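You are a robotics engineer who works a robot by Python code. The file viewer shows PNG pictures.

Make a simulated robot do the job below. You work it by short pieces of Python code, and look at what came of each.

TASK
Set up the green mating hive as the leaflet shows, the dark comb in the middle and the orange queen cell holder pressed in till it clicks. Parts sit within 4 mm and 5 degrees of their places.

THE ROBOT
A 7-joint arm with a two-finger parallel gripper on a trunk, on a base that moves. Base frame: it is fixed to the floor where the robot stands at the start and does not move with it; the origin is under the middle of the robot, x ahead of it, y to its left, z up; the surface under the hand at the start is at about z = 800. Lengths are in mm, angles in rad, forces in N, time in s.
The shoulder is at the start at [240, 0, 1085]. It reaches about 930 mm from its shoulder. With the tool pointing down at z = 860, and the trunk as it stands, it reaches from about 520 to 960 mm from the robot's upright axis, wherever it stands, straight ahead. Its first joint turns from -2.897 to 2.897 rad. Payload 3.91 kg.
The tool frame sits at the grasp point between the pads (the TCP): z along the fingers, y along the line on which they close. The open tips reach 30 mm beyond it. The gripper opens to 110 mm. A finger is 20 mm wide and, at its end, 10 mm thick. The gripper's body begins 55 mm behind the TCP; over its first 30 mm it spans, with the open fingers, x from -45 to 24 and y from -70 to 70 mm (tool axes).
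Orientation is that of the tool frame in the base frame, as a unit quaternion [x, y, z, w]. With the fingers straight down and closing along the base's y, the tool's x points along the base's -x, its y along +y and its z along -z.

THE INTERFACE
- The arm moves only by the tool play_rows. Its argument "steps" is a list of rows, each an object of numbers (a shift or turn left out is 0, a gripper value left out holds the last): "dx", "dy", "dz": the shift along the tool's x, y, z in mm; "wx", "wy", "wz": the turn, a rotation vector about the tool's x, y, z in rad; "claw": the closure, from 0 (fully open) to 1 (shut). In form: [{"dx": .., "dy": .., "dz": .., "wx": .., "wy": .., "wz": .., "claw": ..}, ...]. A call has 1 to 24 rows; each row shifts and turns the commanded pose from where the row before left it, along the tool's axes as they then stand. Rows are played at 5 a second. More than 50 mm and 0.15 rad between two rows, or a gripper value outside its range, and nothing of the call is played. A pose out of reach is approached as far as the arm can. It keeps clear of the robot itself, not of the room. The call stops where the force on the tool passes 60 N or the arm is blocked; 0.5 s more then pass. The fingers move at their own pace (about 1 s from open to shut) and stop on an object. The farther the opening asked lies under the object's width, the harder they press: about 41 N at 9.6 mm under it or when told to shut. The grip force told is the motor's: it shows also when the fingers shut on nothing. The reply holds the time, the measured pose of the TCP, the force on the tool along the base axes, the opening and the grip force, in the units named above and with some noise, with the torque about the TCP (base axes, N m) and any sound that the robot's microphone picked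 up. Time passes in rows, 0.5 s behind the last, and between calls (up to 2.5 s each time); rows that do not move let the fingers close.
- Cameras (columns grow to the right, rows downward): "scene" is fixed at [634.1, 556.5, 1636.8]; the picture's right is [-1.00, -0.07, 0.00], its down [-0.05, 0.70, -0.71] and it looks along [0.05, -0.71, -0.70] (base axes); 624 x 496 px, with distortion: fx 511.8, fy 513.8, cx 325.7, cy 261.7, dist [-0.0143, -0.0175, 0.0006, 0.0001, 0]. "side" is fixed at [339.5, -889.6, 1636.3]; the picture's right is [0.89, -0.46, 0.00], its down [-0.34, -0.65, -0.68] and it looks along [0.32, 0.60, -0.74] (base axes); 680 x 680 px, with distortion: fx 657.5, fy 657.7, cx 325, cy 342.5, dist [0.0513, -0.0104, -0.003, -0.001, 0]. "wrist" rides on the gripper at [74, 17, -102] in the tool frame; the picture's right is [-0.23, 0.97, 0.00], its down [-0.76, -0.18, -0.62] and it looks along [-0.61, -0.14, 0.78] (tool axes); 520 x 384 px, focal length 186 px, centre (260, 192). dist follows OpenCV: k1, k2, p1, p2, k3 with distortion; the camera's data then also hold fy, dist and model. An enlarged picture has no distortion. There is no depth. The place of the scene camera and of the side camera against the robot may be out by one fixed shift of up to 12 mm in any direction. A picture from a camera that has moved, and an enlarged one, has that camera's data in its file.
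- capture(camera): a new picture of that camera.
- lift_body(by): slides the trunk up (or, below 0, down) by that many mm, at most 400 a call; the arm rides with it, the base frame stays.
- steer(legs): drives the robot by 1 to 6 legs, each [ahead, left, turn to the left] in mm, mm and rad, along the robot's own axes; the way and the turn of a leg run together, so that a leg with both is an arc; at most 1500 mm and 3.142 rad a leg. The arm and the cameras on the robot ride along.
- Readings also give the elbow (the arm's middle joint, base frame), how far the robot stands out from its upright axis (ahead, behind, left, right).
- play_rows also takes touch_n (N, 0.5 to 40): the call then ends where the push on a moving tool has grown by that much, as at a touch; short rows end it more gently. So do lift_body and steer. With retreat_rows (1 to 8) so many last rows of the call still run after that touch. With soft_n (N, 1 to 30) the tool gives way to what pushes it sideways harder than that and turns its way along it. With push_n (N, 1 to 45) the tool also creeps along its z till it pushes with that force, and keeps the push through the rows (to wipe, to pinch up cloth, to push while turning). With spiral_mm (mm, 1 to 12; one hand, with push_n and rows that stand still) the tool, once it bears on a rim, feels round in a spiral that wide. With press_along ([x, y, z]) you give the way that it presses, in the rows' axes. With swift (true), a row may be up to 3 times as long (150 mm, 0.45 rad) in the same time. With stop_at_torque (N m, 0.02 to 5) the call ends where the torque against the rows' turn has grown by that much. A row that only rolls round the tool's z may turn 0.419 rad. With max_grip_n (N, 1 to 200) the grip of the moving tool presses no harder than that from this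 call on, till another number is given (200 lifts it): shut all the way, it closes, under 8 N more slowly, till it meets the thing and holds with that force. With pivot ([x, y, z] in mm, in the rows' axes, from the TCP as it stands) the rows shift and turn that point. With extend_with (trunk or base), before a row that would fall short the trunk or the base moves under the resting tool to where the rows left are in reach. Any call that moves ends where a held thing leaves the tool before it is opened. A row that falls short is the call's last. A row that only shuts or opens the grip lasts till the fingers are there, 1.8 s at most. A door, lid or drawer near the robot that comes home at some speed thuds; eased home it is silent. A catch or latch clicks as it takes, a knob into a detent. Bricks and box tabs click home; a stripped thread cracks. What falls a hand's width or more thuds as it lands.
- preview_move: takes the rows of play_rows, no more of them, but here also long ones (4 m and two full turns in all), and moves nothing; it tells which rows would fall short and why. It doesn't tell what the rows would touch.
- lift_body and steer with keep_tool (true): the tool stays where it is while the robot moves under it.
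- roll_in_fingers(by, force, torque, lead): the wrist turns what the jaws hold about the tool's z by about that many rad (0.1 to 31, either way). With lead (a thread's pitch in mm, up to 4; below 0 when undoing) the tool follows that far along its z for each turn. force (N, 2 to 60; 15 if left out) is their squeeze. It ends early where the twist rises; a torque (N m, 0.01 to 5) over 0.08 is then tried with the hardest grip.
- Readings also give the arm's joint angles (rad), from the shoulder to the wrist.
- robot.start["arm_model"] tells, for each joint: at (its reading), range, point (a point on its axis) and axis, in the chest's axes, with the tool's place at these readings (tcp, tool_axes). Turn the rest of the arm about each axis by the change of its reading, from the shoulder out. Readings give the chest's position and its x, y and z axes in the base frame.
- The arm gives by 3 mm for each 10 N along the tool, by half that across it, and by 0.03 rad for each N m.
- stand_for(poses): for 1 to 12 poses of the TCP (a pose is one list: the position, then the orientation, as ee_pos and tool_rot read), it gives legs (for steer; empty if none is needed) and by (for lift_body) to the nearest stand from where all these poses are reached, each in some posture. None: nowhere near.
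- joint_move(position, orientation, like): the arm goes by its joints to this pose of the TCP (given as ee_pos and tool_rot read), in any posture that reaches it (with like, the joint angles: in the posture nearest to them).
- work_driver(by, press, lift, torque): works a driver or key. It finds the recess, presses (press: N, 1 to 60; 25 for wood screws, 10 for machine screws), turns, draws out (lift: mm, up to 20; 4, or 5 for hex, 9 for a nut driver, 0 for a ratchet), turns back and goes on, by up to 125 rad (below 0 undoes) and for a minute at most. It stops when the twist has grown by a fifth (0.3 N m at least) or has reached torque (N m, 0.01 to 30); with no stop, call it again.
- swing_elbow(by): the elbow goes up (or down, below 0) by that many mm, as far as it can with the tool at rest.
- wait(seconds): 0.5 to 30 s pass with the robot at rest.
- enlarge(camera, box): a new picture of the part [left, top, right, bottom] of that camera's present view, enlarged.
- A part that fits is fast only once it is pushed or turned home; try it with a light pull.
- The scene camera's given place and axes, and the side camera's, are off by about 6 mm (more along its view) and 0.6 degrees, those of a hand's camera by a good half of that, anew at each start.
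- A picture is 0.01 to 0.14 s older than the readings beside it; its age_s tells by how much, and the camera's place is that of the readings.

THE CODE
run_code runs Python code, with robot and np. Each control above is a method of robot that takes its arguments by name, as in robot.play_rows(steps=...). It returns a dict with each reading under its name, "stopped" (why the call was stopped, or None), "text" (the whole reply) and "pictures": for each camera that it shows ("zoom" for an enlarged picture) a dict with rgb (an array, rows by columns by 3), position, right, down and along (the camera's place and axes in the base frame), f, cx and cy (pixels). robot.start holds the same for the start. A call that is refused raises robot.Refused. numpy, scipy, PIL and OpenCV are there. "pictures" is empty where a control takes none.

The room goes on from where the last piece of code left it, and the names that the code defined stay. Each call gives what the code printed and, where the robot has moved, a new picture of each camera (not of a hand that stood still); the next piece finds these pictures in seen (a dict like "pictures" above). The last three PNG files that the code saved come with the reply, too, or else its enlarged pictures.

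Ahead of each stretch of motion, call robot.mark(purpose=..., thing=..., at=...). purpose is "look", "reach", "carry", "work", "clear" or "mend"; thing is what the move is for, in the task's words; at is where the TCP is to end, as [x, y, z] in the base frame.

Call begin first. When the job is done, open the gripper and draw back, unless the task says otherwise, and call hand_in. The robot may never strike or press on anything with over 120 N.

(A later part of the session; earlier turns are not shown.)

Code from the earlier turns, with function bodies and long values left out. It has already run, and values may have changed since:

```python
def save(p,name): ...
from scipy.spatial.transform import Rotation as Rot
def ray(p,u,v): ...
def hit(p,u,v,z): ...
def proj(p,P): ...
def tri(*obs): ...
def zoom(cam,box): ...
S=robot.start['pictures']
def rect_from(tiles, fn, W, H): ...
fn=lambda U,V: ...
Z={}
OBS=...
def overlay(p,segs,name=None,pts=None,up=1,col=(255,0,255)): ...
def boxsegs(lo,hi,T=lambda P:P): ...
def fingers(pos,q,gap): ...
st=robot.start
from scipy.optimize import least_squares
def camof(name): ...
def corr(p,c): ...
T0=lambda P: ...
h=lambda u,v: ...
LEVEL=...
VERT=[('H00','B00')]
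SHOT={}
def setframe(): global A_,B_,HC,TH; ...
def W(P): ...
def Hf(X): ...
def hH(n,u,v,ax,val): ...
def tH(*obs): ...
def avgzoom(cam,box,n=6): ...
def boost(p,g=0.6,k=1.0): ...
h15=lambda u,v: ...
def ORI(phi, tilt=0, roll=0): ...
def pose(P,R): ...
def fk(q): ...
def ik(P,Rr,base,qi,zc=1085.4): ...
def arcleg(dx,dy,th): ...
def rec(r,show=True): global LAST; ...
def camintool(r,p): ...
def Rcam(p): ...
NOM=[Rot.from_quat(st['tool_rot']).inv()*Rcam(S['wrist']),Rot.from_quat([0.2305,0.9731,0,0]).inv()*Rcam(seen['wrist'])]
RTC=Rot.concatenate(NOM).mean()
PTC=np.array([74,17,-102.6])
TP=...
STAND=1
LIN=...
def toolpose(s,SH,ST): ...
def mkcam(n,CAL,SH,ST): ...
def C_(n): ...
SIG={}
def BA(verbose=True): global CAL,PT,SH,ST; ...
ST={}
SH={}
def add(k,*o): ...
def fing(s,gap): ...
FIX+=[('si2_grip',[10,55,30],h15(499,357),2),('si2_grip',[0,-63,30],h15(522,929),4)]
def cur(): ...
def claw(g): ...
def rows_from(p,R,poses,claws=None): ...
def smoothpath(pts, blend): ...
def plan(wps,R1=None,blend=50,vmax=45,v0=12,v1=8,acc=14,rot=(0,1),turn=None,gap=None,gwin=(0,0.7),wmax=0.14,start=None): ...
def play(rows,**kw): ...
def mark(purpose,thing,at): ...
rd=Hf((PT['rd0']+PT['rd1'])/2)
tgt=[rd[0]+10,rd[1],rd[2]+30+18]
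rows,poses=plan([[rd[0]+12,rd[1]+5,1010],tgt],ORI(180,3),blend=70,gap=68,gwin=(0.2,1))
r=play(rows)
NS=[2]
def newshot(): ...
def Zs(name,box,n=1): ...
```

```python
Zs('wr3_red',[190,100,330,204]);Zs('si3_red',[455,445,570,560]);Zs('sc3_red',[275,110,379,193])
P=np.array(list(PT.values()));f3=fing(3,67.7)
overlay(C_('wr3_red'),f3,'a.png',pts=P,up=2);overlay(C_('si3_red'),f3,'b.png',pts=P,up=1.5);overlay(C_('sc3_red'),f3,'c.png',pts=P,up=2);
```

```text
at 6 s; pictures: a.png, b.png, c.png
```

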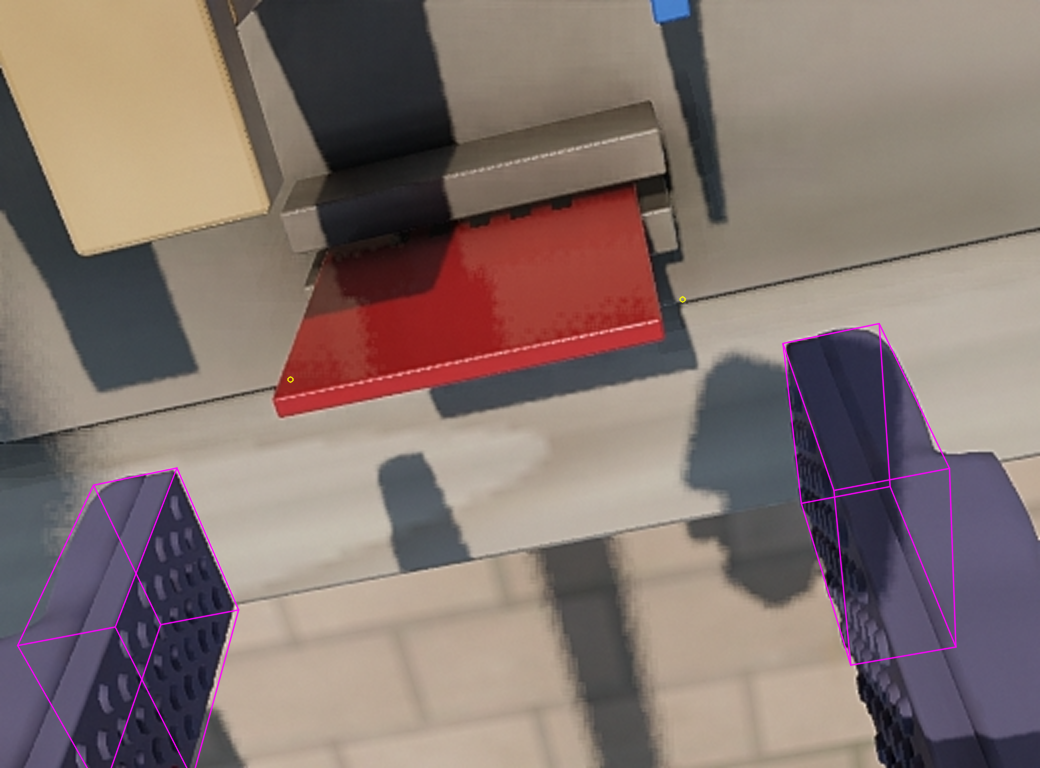

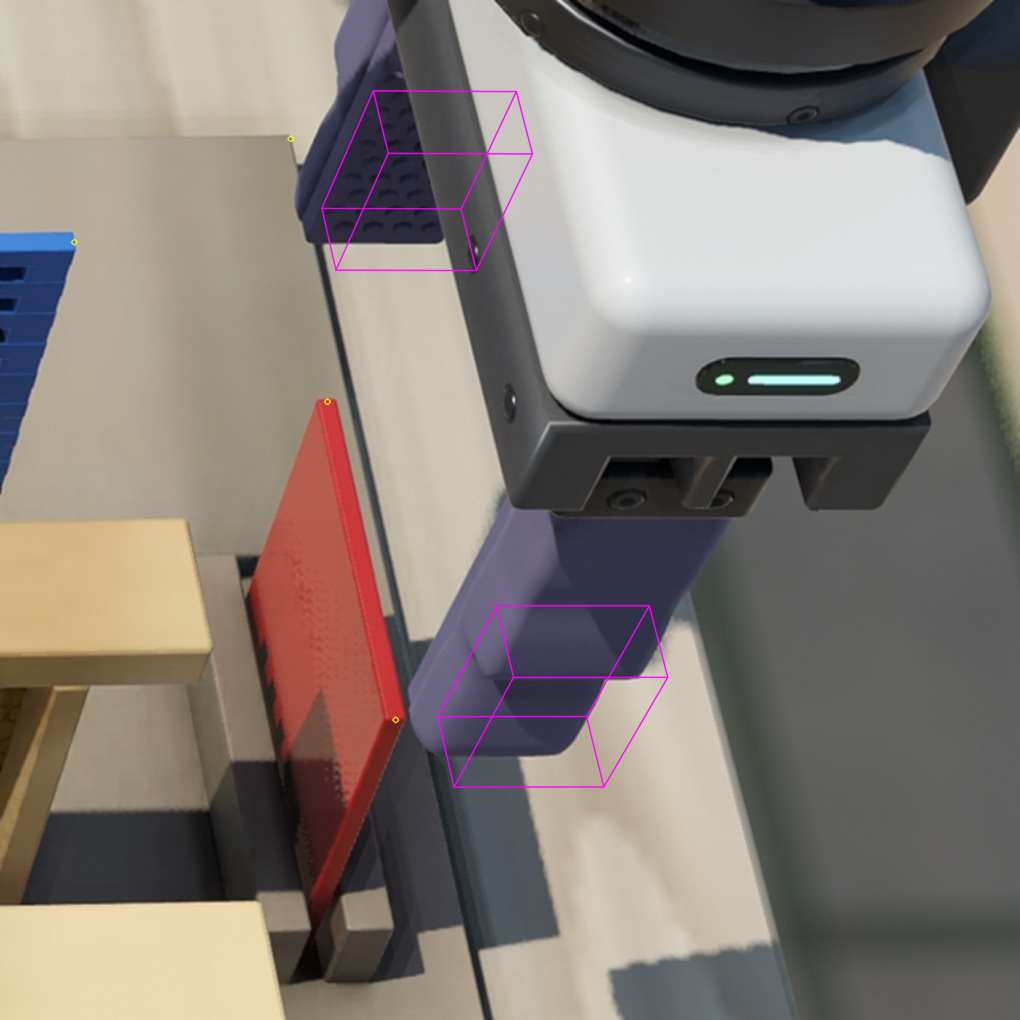

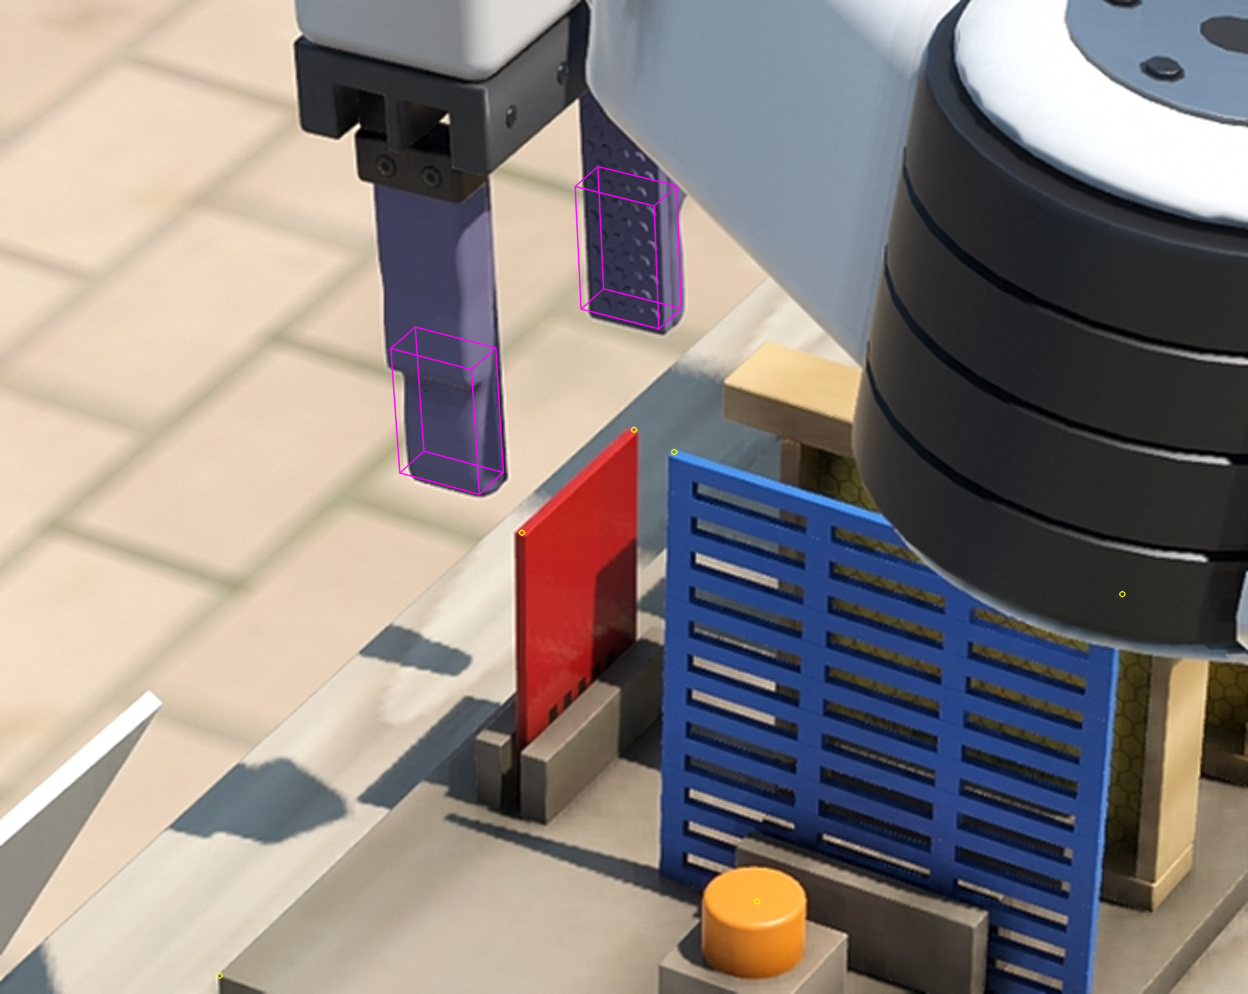

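```python
add('rd0','wr3_red',*h(277,408));add('rd1','wr3_red',*h(661,331));add('bl1','wr3_red',*h(673,20))
OBS['f1p']=[('wr3_red',*h(270,210)),('sc_rack',279,120),('si_rack1',523,287)]
OBS['f1m']=[('wr3_red',*h(81,258)),('sc_rack',295,106),('si_rack1',537,356)]
LEVEL.append(['f1p','f1m'])
g=67.7/2
FIX+=[('si3_red',[10,g,30],h15(308,243),2),('si3_red',[-10,g,30],h15(446,242),3),('sc3_red',[-10,-g,30],h(587,318),1.5),('sc3_red',[10,-g,30],h(663,335),1.5),
('wr3_red',[10,g,30],h(786,344),1.5),('wr3_red',[10,-g,30],h(175,469),1.5),('wr3_red',[-10,-g,30],h(236,608),1.5)]
Zs('wr3_top',[250,0,430,133]);Zs('wr3_left',[20,0,270,200])
BA();setframe();print(HC,np.degrees(TH))
for k in PT: print(k,Hf(PT[k]))
def intool(s,X):
    p,R=toolpose(s,SH,ST);return R.inv().apply(np.array(X)-p)
print(intool(3,PT['rd0']),intool(3,PT['rd1']))
P=np.array(list(PT.values()))
overlay(C_('wr3_top'),[],'a.png',pts=P,up=2);overlay(C_('wr3_left'),[],'b.png',pts=P,up=2);
```

```text
scene [1.08 4.08 9.79] [ 0.24  0.12 -0.01]
side [ 2.    3.65 14.28] [ 0.   -0.02 -0.13]
wrist [ 3.16  3.66 -2.83] [ 0.04  0.31 -0.42]
shot 1 [-0.06 -0.09 -0.32] [-0.09 -0.02  0.03]
shot 2 [ 0.18 -0.54  0.5 ] [ 0.06 -0.06 -0.06]
shot 3 [-0.13  0.69 -0.08] [ 0.01 -0.01 -0.01]
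stand 0 [-2.34 -3.93] 0.02572904277307729
  res H00 si_hive [1.97 0.04]
  res B00 si_hive [2.73 0.75]
  res H10 sc_hive [-2.03 -0.28]
  res B00 sc_hive [-2.   -1.42]
  res H00 wr_hive [-0.21 -2.35]
  res C00 wr_rack [0.29 2.04]
  res C01 wr_rack [-1.    2.27]
  res bl1 sc_rack [-1.04 -1.6 ]
  res fix wr_fr [-1.15 -1.19]
  res fix si_grip [-4.14  0.89]
  res fix si_grip [-4.12 -3.52]
  res fix sc_grip [ 2.83 -1.84]
  res fix si2_grip [-2.1 -6.1]
  res fix si3_red [-2.04  1.48]
  res fix si3_red [-1.38  2.56]
  res fix sc3_red [ 0.39 -1.81]
  res fix wr3_red [-1.64 -0.17]
  res fix wr3_red [1.54 0.66]
  res lin wr_fl [2.24]
  res lin wr_fr [-2.54]
  res lin wr_fl [1.71]
cost 71.17455156688067
[698.27  -2.51   0.  ] -26.05954020732049
H00 [ -69.65 -119.93  928.43]
H10 [  69.65 -119.48  928.11]
H01 [-69.97 119.12 928.3 ]
H11 [ 69.97 120.29 928.15]
B00 [ -69.74 -120.14  800.44]
C00 [  45.5  -373.35  805.42]
C01 [  46.38 -242.16  805.37]
C10 [ 276.12 -374.91  805.47]
hole [ 220.18 -309.47  805.59]
screw [ 149.04 -443.38  810.5 ]
bl0 [ 144.87 -518.39  917.77]
bl1 [ 252.07 -519.14  917.57]
rd1 [ 293.07 -524.16  881.33]
rd0 [ 292.75 -573.21  881.09]
org [ 198.15 -461.2   856.51]
R11 [ -65.2  -166.47  834.98]
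R01 [-226.47 -195.85  835.05]
R10 [ -18.06 -425.34  834.93]
fb0 [  8.53 223.5  900.88]
fb1 [ 66.59 211.92 900.81]
B10 [  69.83 -119.45  800.45]
C11 [ 277.38 -244.24  805.36]
K00 [ 139.35 -433.08  808.99]
K10 [ 318.39 -434.89  809.03]
gus [ 144.63 -126.25  803.23]
gus2 [147.45 125.66 802.63]
f1p [ 261.33 -558.47  911.05]
f1m [ 261.75 -577.93  910.78]
[  4.31 -27.36  52.17] [ 4.01 21.7  51.99]
at 6 s; pictures: a.png, b.png
```

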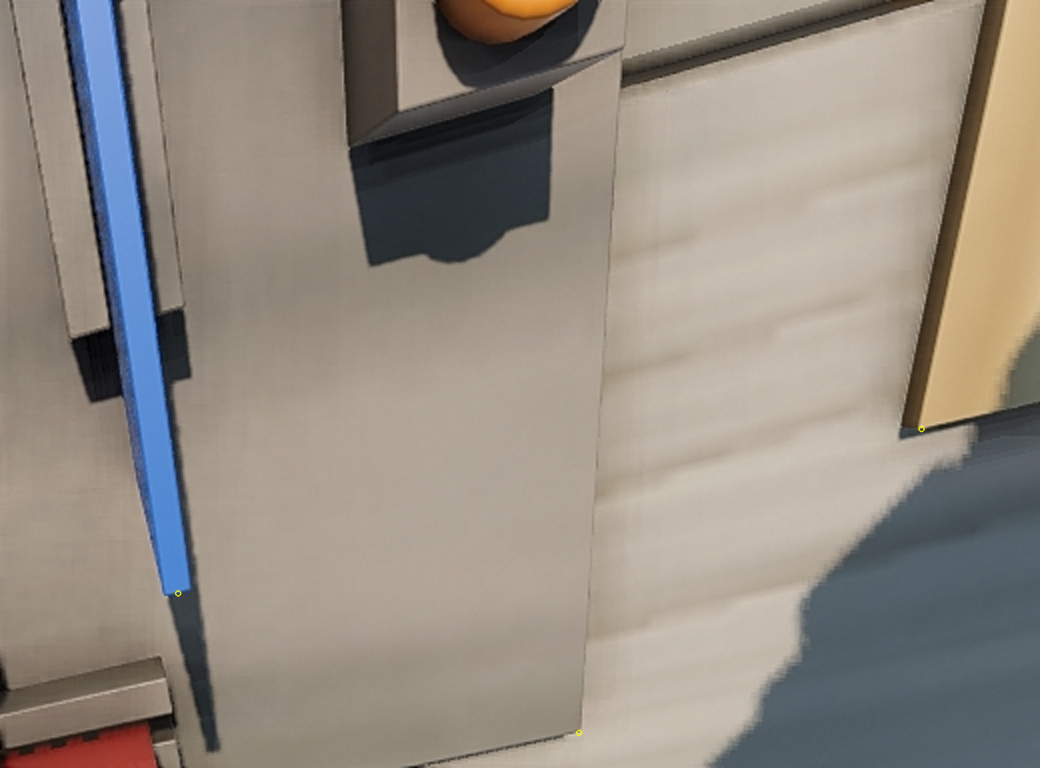

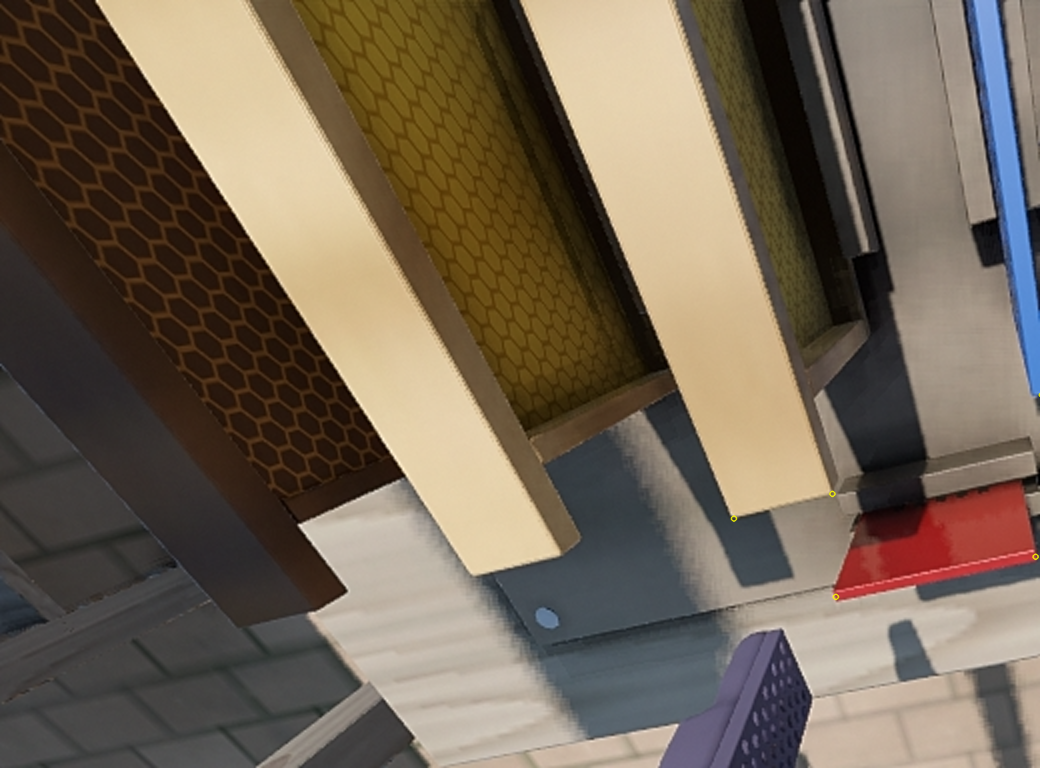

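```python
p,R=cur();R=TP[3][1]
d=intool(3,(PT['rd0']+PT['rd1'])/2)-[9.1,0,12]
T=p+R.apply(d);print(d,Hf(T))
rows,poses=plan([Hf(p+R.apply([d[0],d[1],15])),Hf(T)],blend=10,v0=10,v1=4,acc=6,gap=60,gwin=(0.3,1))
mark('reach','red entrance slide',Hf(T))
r=play(rows);s=newshot();print(len(rows),intool(s,PT['rd0']),intool(s,PT['rd1']))
Zs('wr4_red',[190,125,330,229]);Zs('si4_red',[455,455,570,570]);Zs('sc4_red',[275,110,379,193])
P=np.array([PT['rd0'],PT['rd1']]);f=fing(s,r['finger_gap'])
overlay(C_('wr4_red'),f,'a.png',pts=P,up=2);overlay(C_('si4_red'),f,'b.png',pts=P,up=1.5);overlay(C_('sc4_red'),f,'c.png',pts=P,up=2);
```

```text
[-4.94 -2.83 40.08] [ 303.02 -549.28  892.82]
t 7.2 H [ 302.6  -549.75  891.8 ] phi 180.05 lean(a,b) deg [ 2.83 -0.05] F(abz) [-0.14 -1.07  0.  ] gap 59.3 grip 0.0 stopped None
shot 4 cam in tool [  75.28   17.83 -102.77] rot diff [-0.03  0.05 -0.05]
4 [  9.3  -23.47  11.19] [ 8.99 25.58 10.93]
at 7 s; pictures: scene, wrist, side, a.png, b.png, c.png
```

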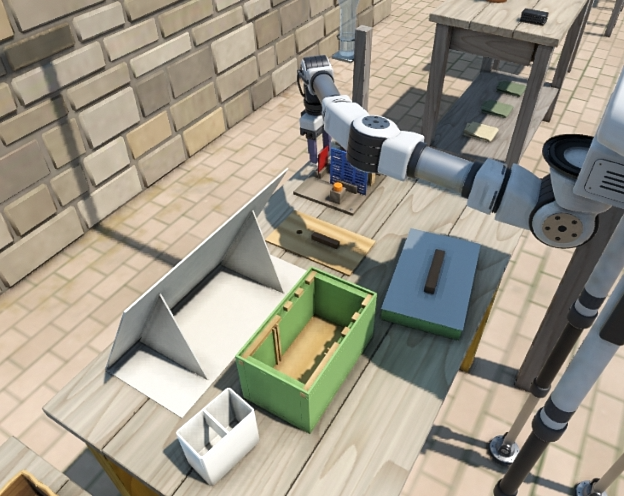

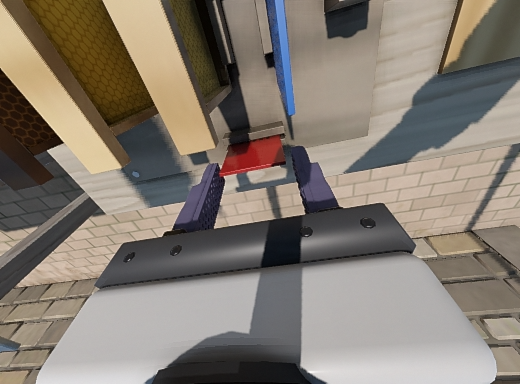

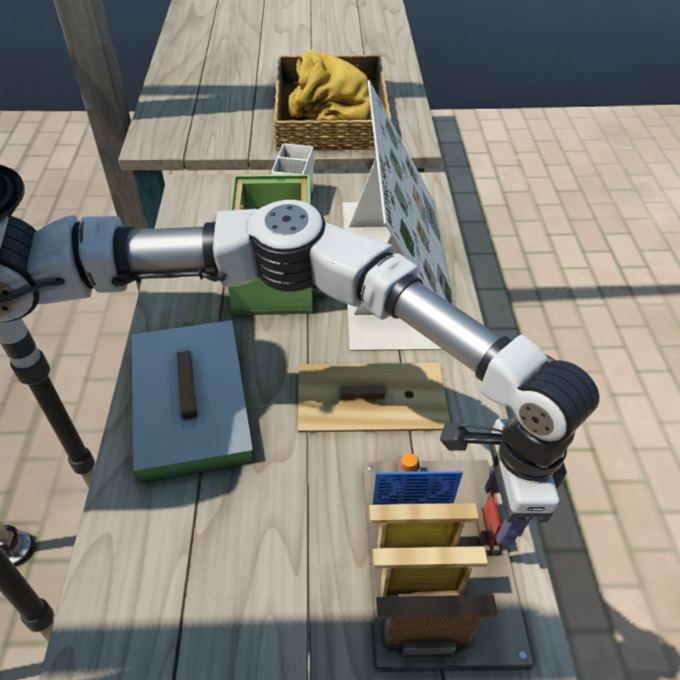

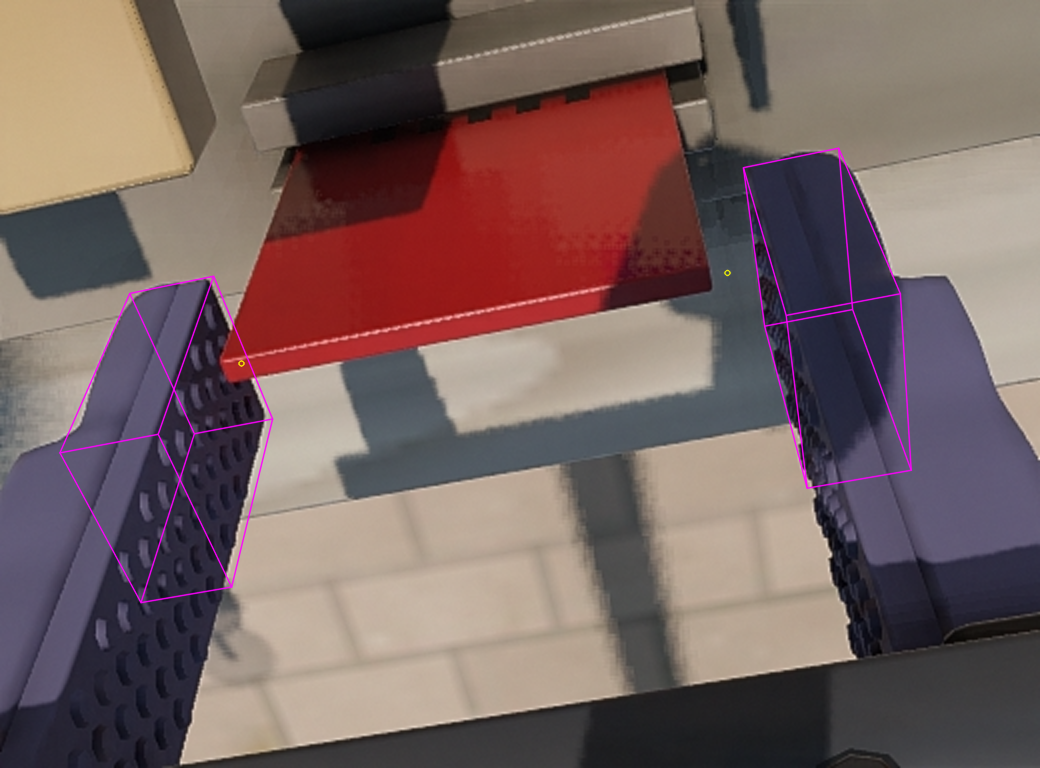

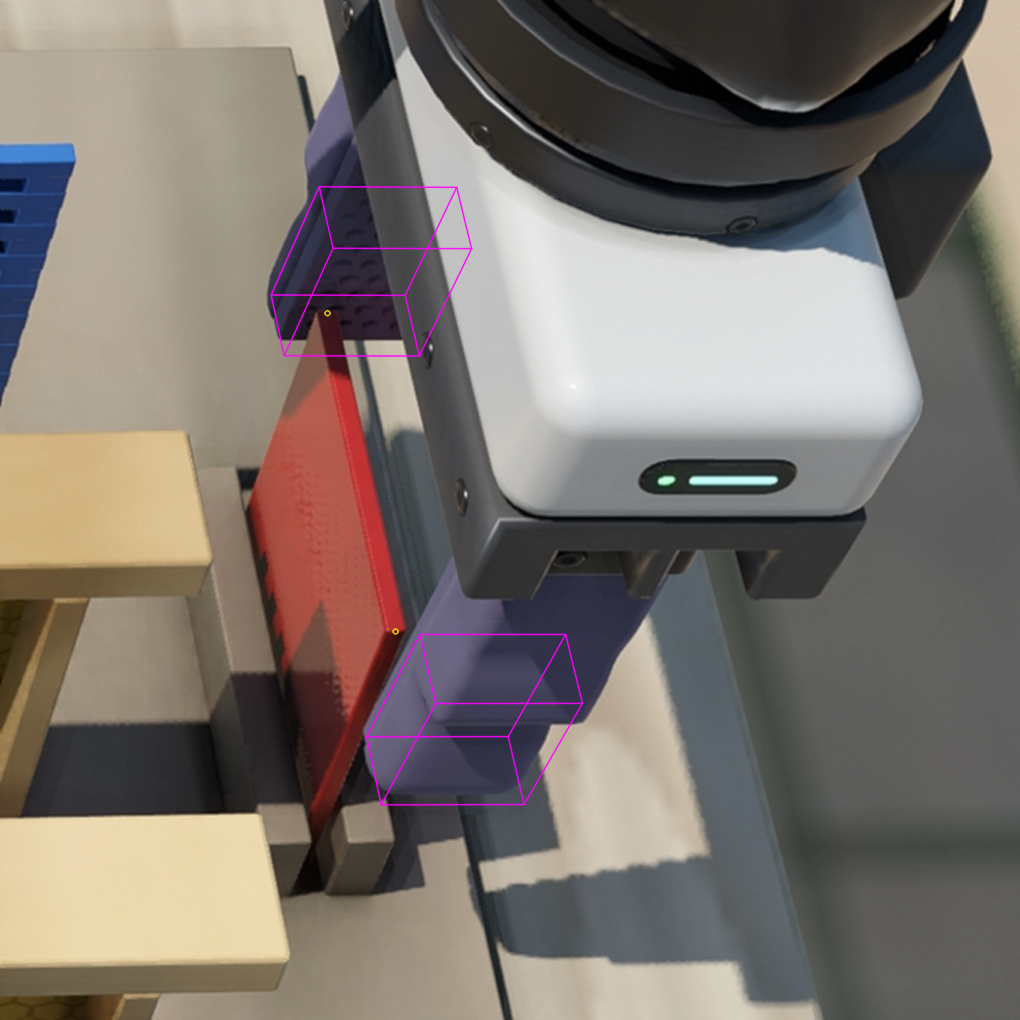

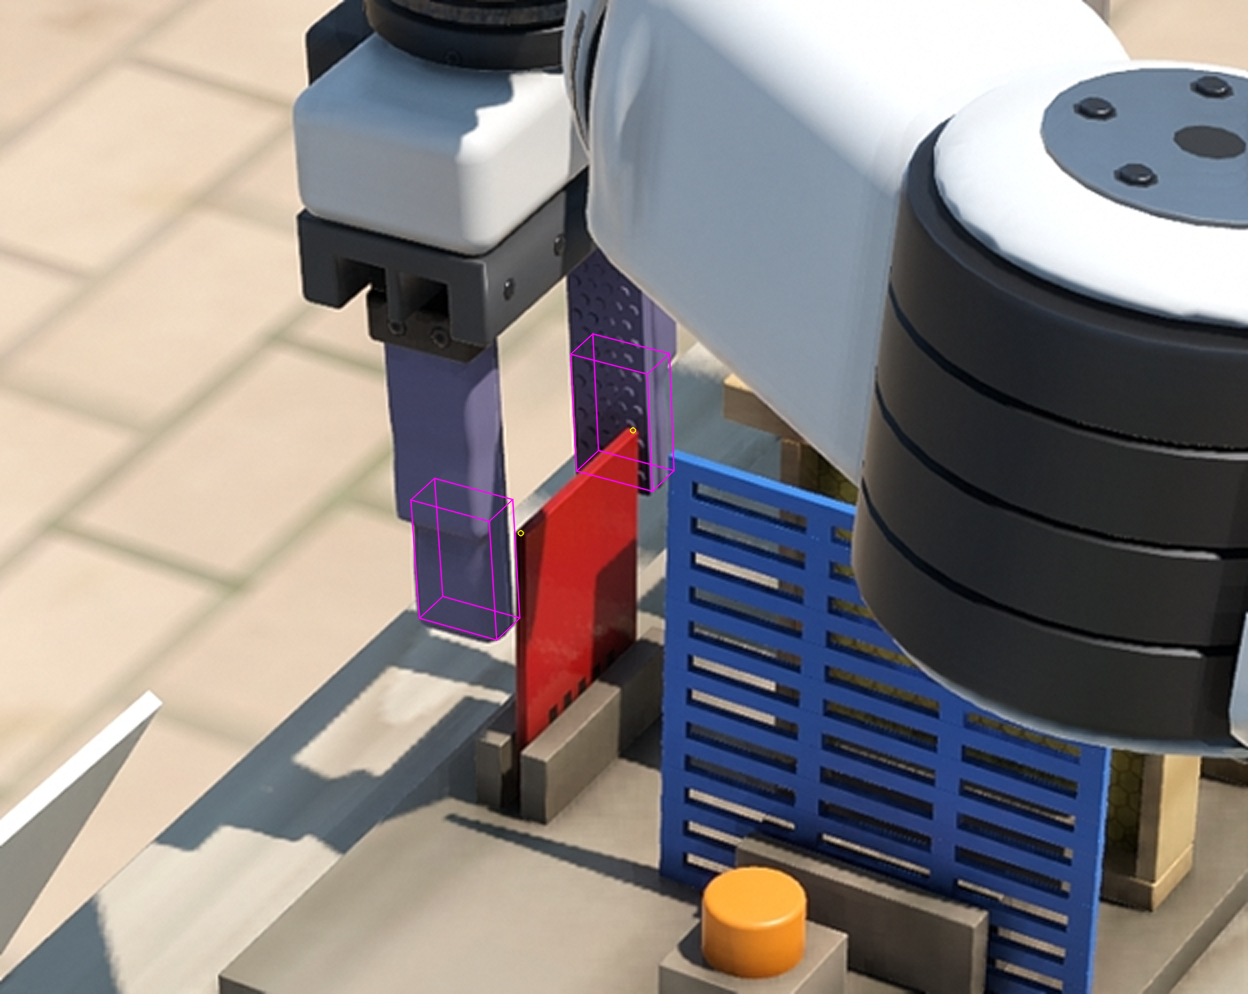

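```python
add('rd0','wr4_red',*h(225,371));add('rd1','wr4_red',*h(710,279));add('f1p','wr4_red',*h(193,172))
add('K10','wr3_top',*h(581,733));add('C10','wr3_top',*h(919,429))
g=59.3/2
FIX+=[('si4_red',[10,g,30],h15(279,339),2),('sc4_red',[10,-g,30],h(654,495),1.5),('wr4_red',[10,g,30],h(744,168),1.5),('wr4_red',[10,-g,30],h(210,278),1.5),('wr4_red',[-10,-g,30],h(266,420),1.5)]
import inspect
SHS=1.3
_src=BA
def BA2(): pass
CAMP={1:S['wrist']['position'],2:np.array([500.2,-236.75,1195.6]),3:Z['wr3_red']['position'],4:Z['wr4_red']['position']}
def BA(verbose=True):
    global CAL,PT,SH,ST
    names=list(OBS);cams=['scene','side','wrist']
    shots=sorted({SHOT[n] for k in names for n,_,_ in OBS[k] if n in SHOT and n[:2]=='wr'}|{SHOT[f[0]] for f in FIX})
    stands=sorted({TP[s][2] for s in shots}-{1})
    X0=np.array([PT[k] if k in PT else tri(*[(C_(c),u,v) for c,u,v in OBS[k]])[0] for k in names])
    n1=18+6*len(shots);ns=n1+3*len(stands)
    sg=np.array([1,1,1,.001,.001,.001])
    def unpack(x):
        return ({c:x[6*i:6*i+6]*sg for i,c in enumerate(cams)},{s:x[18+6*i:24+6*i]*sg for i,s in enumerate(shots)},
          {k:x[n1+3*i:n1+3*i+3]*[1,1,.001] for i,k in enumerate(stands)},dict(zip(names,x[ns:].reshape(-1,3))))
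    byimg={}
    for k in names:
        for n,u,v in OBS[k]: byimg.setdefault(n,[]).append((k,u,v))
    def res(x,det=False):
        C,Sx,Sk,P=unpack(x);cache={};tp={}
        def cam(n):
            if n not in cache: cache[n]=mkcam(n,C,Sx,Sk)
            return cache[n]
        def TT(n,X):
            s=SHOT[n]
            if s not in tp: tp[s]=toolpose(s,Sx,Sk)
            return tp[s][0]+tp[s][1].apply(X)
        r=[];D=[]
        for n,L in byimg.items():
            E=proj(cam(n),[P[k] for k,_,_ in L])-np.array([[u,v] for _,u,v in L]);r+=list(E.ravel()/SIG.get(n,0.7 if n[:2]=='wr' else 1.0))
            if det:D+=[(k[0],n,e) for k,e in zip(L,E)]
        for n,X,uv,s in FIX:
            e=proj(cam(n),TT(n,X))[0]-uv;r+=list(e/s);D.append(('fix',n,e))
        for n,A,B,uv,s in LIN:
            a,b=proj(cam(n),TT(n,[A,B]));d=(b-a)/np.linalg.norm(b-a);e=d[0]*(uv[1]-a[1])-d[1]*(uv[0]-a[0]);r.append(e/s);D.append(('lin',n,np.array([e])))
        for g in LEVEL:
            zz=np.array([P[k][2] for k in g]);r+=list((zz-zz.mean())/0.25)
        for a,b in VERT: r+=list((P[a]-P[b])[:2]/0.3)
        for c in cams:
            s=(9,10) if c!='wrist' else (3.5,6)
            r+=list(C[c][:3]/s[0])+list(C[c][3:]*1000/s[1])
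        for s in shots: r+=list(Sx[s][:3]/[SHS,SHS,0.7])+list(Sx[s][3:]*1000/2.0)
        for k in stands: r+=list(Sk[k]/[3,3,.004])
        return D if det else np.array(r)
    x0=np.concatenate([CAL[c]/sg for c in cams]+[SH.get(s,np.zeros(6))/sg for s in shots]+[ST.get(k,np.zeros(3))/[1,1,.001] for k in stands]+[X0.ravel()])
    sol=least_squares(res,x0,loss='soft_l1',f_scale=2,max_nfev=15,ftol=1e-4)
    CAL,SH,ST,PT=unpack(sol.x)
    if verbose:
        for c in cams: print(c,CAL[c][:3],np.degrees(CAL[c][3:]))
        for s in shots: print('shot',s,SH[s][:3],np.degrees(SH[s][3:]),'cam-ee',(CAMP[s]-TP[s][1].apply([75,17.3,-102.6])-TP[s][0]) if s in CAMP else '')
        for k in stands: print('stand',k,ST[k][:2],np.degrees(ST[k][2]))
        for k,n,e in res(sol.x,True):
            if np.linalg.norm(e)>2.2: print('  res',k,n,e)
        print('cost',sol.cost)
import time;t=time.time()
BA();setframe();print(HC,np.degrees(TH),time.time()-t)
print(intool(4,PT['rd0']),intool(4,PT['rd1']))
```

```text
scene [ 1.3   3.28 12.37] [ 0.23  0.12 -0.02]
side [ 2.66  4.62 16.06] [ 0.03 -0.04 -0.13]
wrist [ 3.05  3.59 -2.54] [ 0.06  0.34 -0.42]
shot 1 [-0.33 -0.68 -0.56] [-0.12 -0.02  0.05] cam-ee [-1.69 -0.78 -0.03]
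shot 2 [ 0.35 -1.77  0.38] [ 0.11 -0.06 -0.05] cam-ee [1.66 0.07 0.03]
shot 3 [-0.21  0.64 -0.04] [ 0.02  0.02 -0.01] cam-ee [-1.12  0.07 -0.09]
shot 4 [0.1  1.92 0.34] [ 0.01 -0.06 -0.05] cam-ee [-0.02  0.59  0.18]
stand 0 [-1.81 -4.34] -0.008206828444184718
  res B00 si_hive [2.38 0.66]
  res B00 sc_hive [-1.84 -1.44]
  res H00 wr_hive [-0.21 -2.64]
  res C01 wr_rack [-1.03  2.32]
  res fix si_grip [-3.95  0.86]
  res fix si_grip [-3.83 -3.5 ]
  res fix sc_grip [ 2.32 -1.49]
  res fix si2_grip [-1.81 -5.04]
  res fix si3_red [-1.87  1.2 ]
  res fix si3_red [-0.98  2.32]
  res fix si4_red [-0.94  2.65]
  res fix wr4_red [ 2.61 -0.33]
  res lin wr_fr [-2.24]
cost 68.51183355483414
[698.15  -3.74   0.  ] -26.05806773814373 4.86772894859314
[  8.65 -25.28  11.44] [ 8.41 23.83 11.3 ]
at 7 s; pictures: none, as the robot has not moved
```

```python
r=play([dict(dx=-0.3,dy=-0.7,claw=1.0)]+[{}]*4,max_grip_n=12)
s=newshot()
Zs('wr5_red',[190,125,330,229]);Zs('si5_red',[455,455,570,570])
overlay(C_('wr5_red'),[],'a.png',up=2);overlay(C_('si5_red'),[],'b.png',up=1.5);
```

```text
t 9.4 H [ 300.85 -548.9   891.5 ] phi 180.04 lean(a,b) deg [ 2.83 -0.05] F(abz) [-0.67  0.45 -0.5 ] gap 49.4 grip 7.5 stopped None
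shot 5 cam in tool [  73.96   17.57 -102.7 ] rot diff [0.12 0.06 0.06]
at 9 s; pictures: scene, wrist, side, a.png, b.png
```

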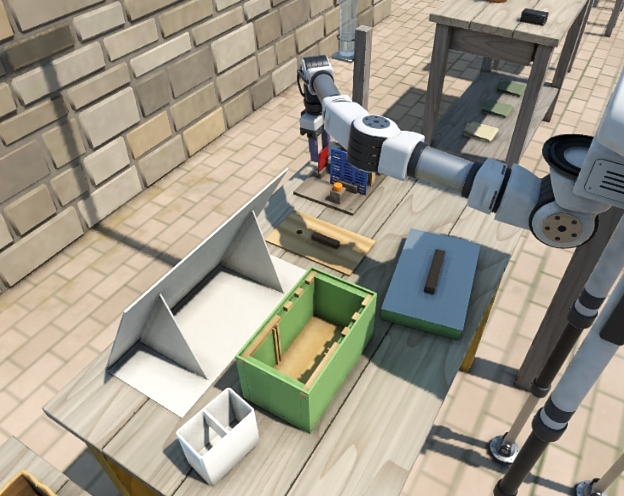

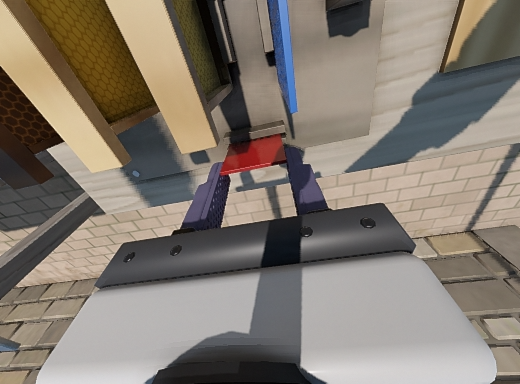

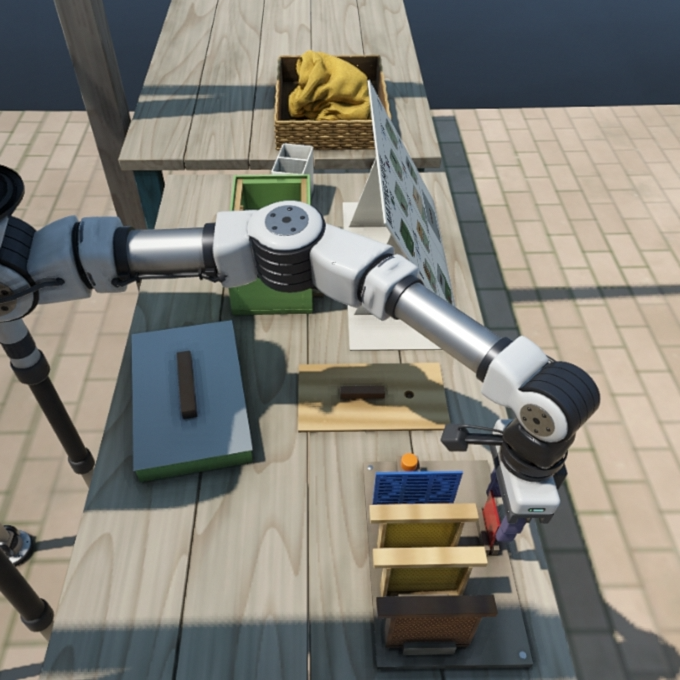

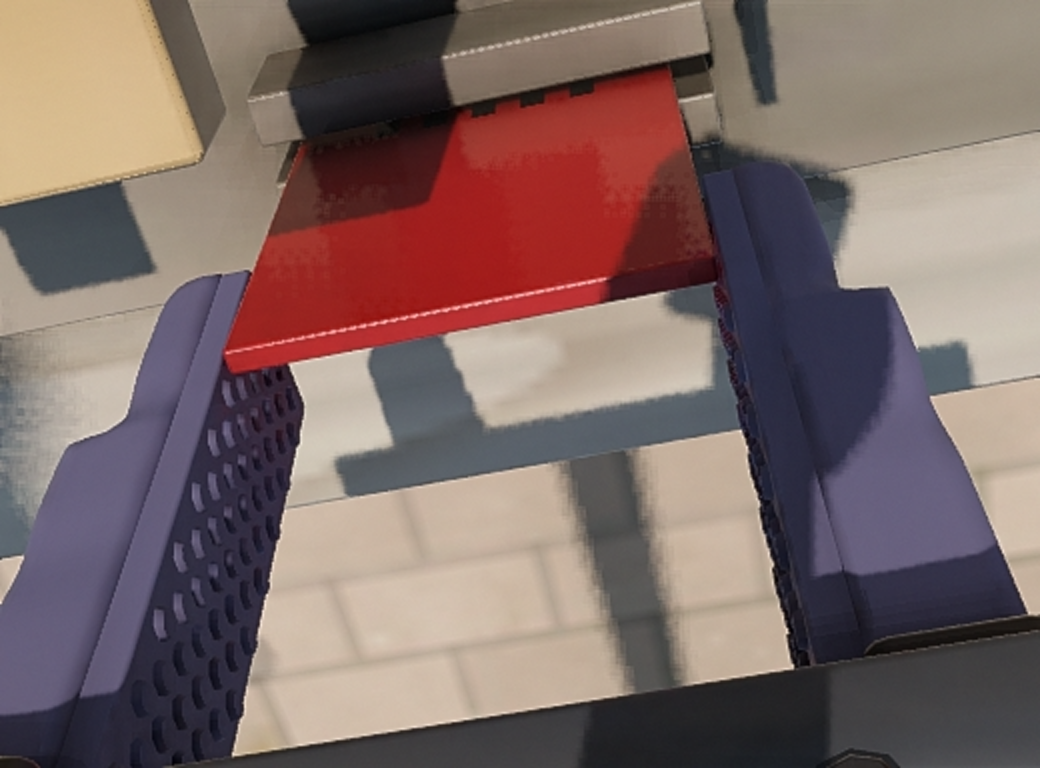

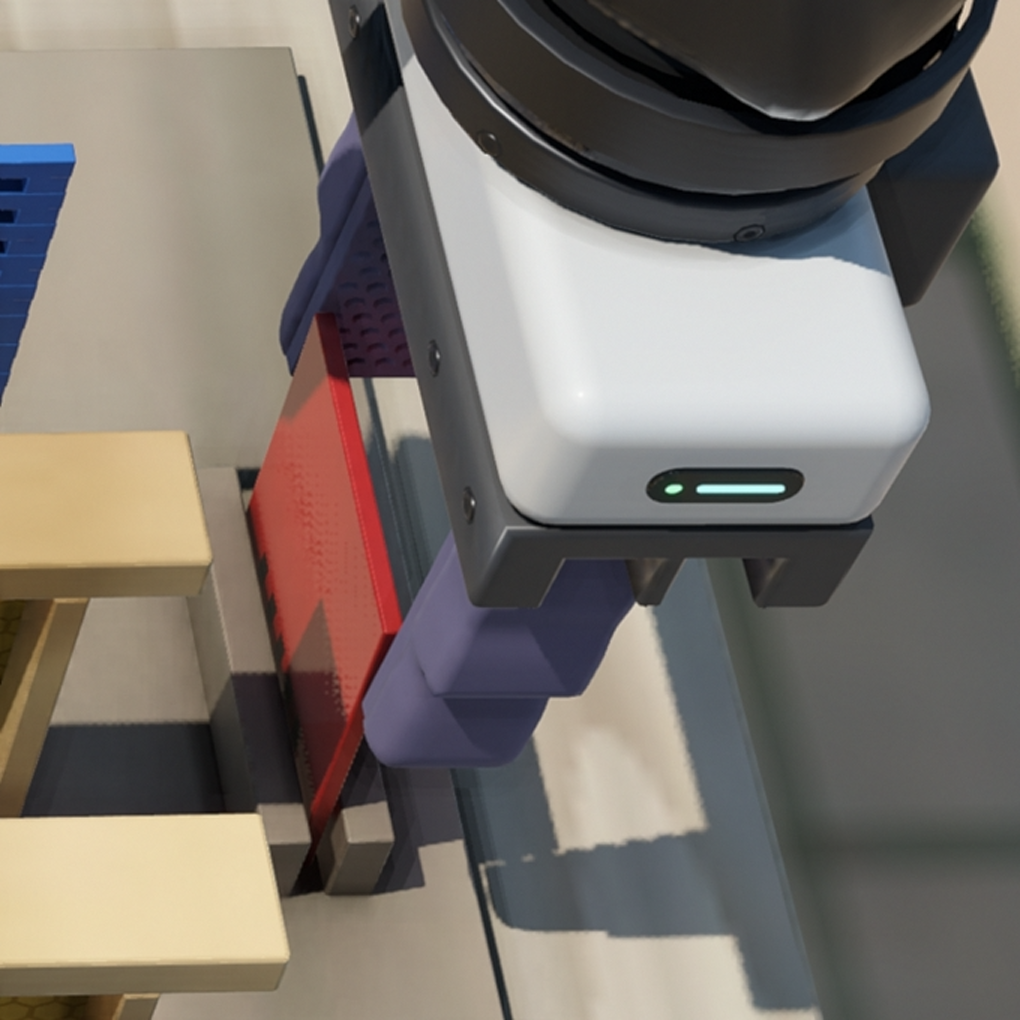

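```python
p4,R4=toolpose(4,SH,ST)
CMD=[p4+R4.apply([-0.3,-0.7,0]),R4]
def cur(): return CMD[0].copy(),CMD[1]
def play(rows,**kw):
    for i in range(0,len(rows),24):
        ch=rows[i:i+24];r=rec(robot.play_rows(steps=ch,**kw))
        if r['stopped'] or 'push_n' in kw or 'soft_n' in kw:
            print(r['text']);CMD[0]=np.array(r['ee_pos'],float);CMD[1]=Rot.from_quat(r['tool_rot'])
            if r['stopped']: break
        else:
            for w in ch:
                CMD[0]=CMD[0]+CMD[1].apply([w.get(k,0) for k in('dx','dy','dz')]);CMD[1]=CMD[1]*Rot.from_rotvec([w.get(k,0) for k in('wx','wy','wz')])
    print('  cmd',Hf(CMD[0]))
    return r
c=Hf(CMD[0]);print(c)
rows,poses=plan([[c[0],c[1],952],[c[0]-2,-450,960],[98,-312,962],[89,-190,956],[88,-39.5,953]],ORI(180,2.83),blend=[28,55,60,50],v0=8,v1=6,acc=10,vmax=42)
print(len(rows),robot.preview_move(steps=rows[:24])['text']);print(np.array([Hf(p) for p,_ in poses]))
```

```text
[ 301.7  -547.53  892.12]
20 every row is in reach
[[ 301.7  -547.53  904.61]
 [ 301.7  -547.46  926.53]
 [ 301.38 -531.8   951.53]
 [ 300.37 -492.66  956.49]
 [ 288.39 -454.13  959.13]
 [ 261.25 -424.04  960.35]
 [ 227.75 -400.77  960.71]
 [ 194.08 -377.74  961.05]
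 [ 160.42 -354.71  961.38]
 [ 128.12 -329.9   961.56]
 [ 104.75 -296.74  960.89]
 [  94.1  -257.59  959.32]
 [  91.17 -216.95  957.4 ]
 [  89.35 -176.31  955.92]
 [  88.66 -139.37  954.99]
 [  88.46 -108.08  954.37]
 [  88.29  -82.44  953.86]
 [  88.15  -62.47  953.46]
 [  88.06  -48.16  953.17]
 [  88.    -39.5   953.  ]]
at 9 s; pictures: scene, wrist, side
```

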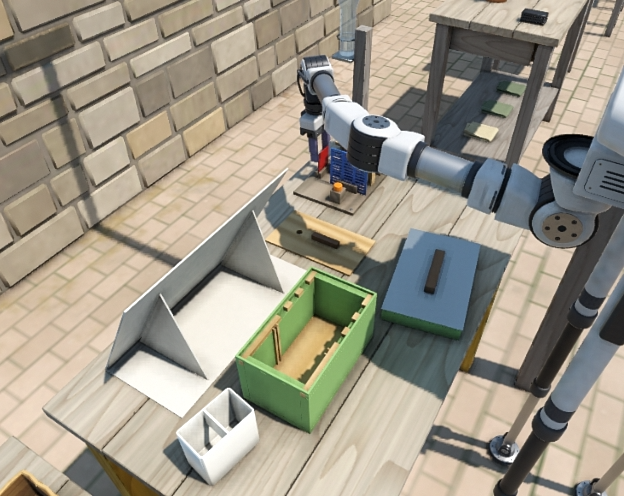

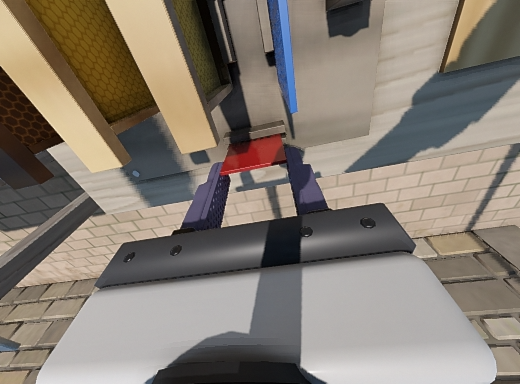

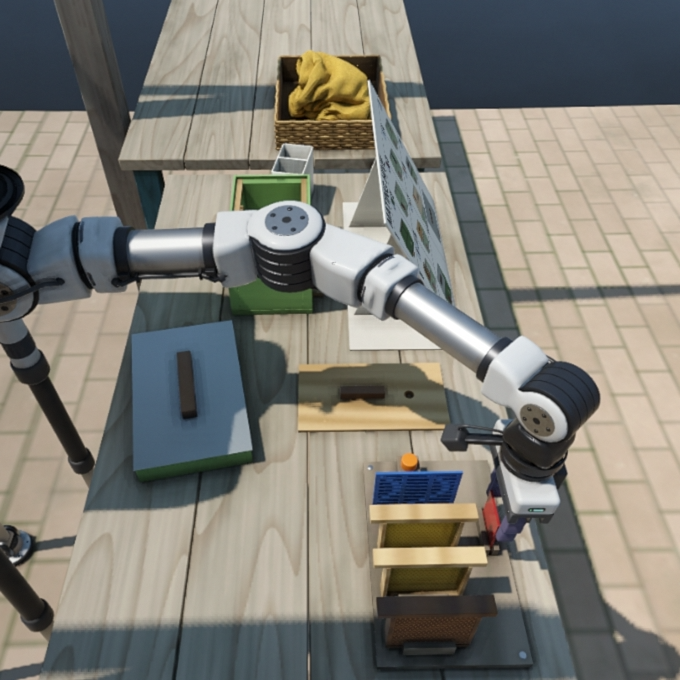

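```python
mark('carry','red entrance slide',[88,-39.5,953])
r=play(rows)
def newshot():
    NS[0]+=1;s=NS[0];p=robot.capture(camera='wrist')['pictures']['wrist']
    Rr=Rcam(p)*RTC.inv();CAMP[s]=np.array(p['position']);pc=CAMP[s]-Rr.apply([74.6,17.3,-102.6])
    TP[s]=((pc+np.array(LAST['ee_pos'])+CMD[0])/3,Rr,STAND)
    print('shot',s,'cam-derived',Hf(pc),'ee',Hf(LAST['ee_pos']),'cmd',Hf(CMD[0]),'rot vs cmd (deg)',np.degrees((Rr*CMD[1].inv()).as_rotvec()))
    return s
s=newshot()
Zs('wr6_a',[140,60,400,252]);Zs('si6_a',[280,195,390,305])
overlay(C_('wr6_a'),[],'a.png',up=2);overlay(boost(C_('si6_a'),0.8,1.2),fing(s,49.4),'b.png',up=1.5);
```

```text
t 13.9 H [ 89.71 -38.8  952.3 ] phi 180.04 lean(a,b) deg [ 2.83 -0.05] F(abz) [ 0.54  0.49 -0.7 ] gap 49.4 grip 7.9 stopped None
  cmd [ 88.  -39.5 953. ]
shot 6 cam-derived [ 88.83 -41.28 953.06] ee [ 89.71 -38.8  952.3 ] cmd [ 88.  -39.5 953. ] rot vs cmd (deg) [0.04 0.05 0.02]
at 14 s; pictures: scene, wrist, side, a.png, b.png
```

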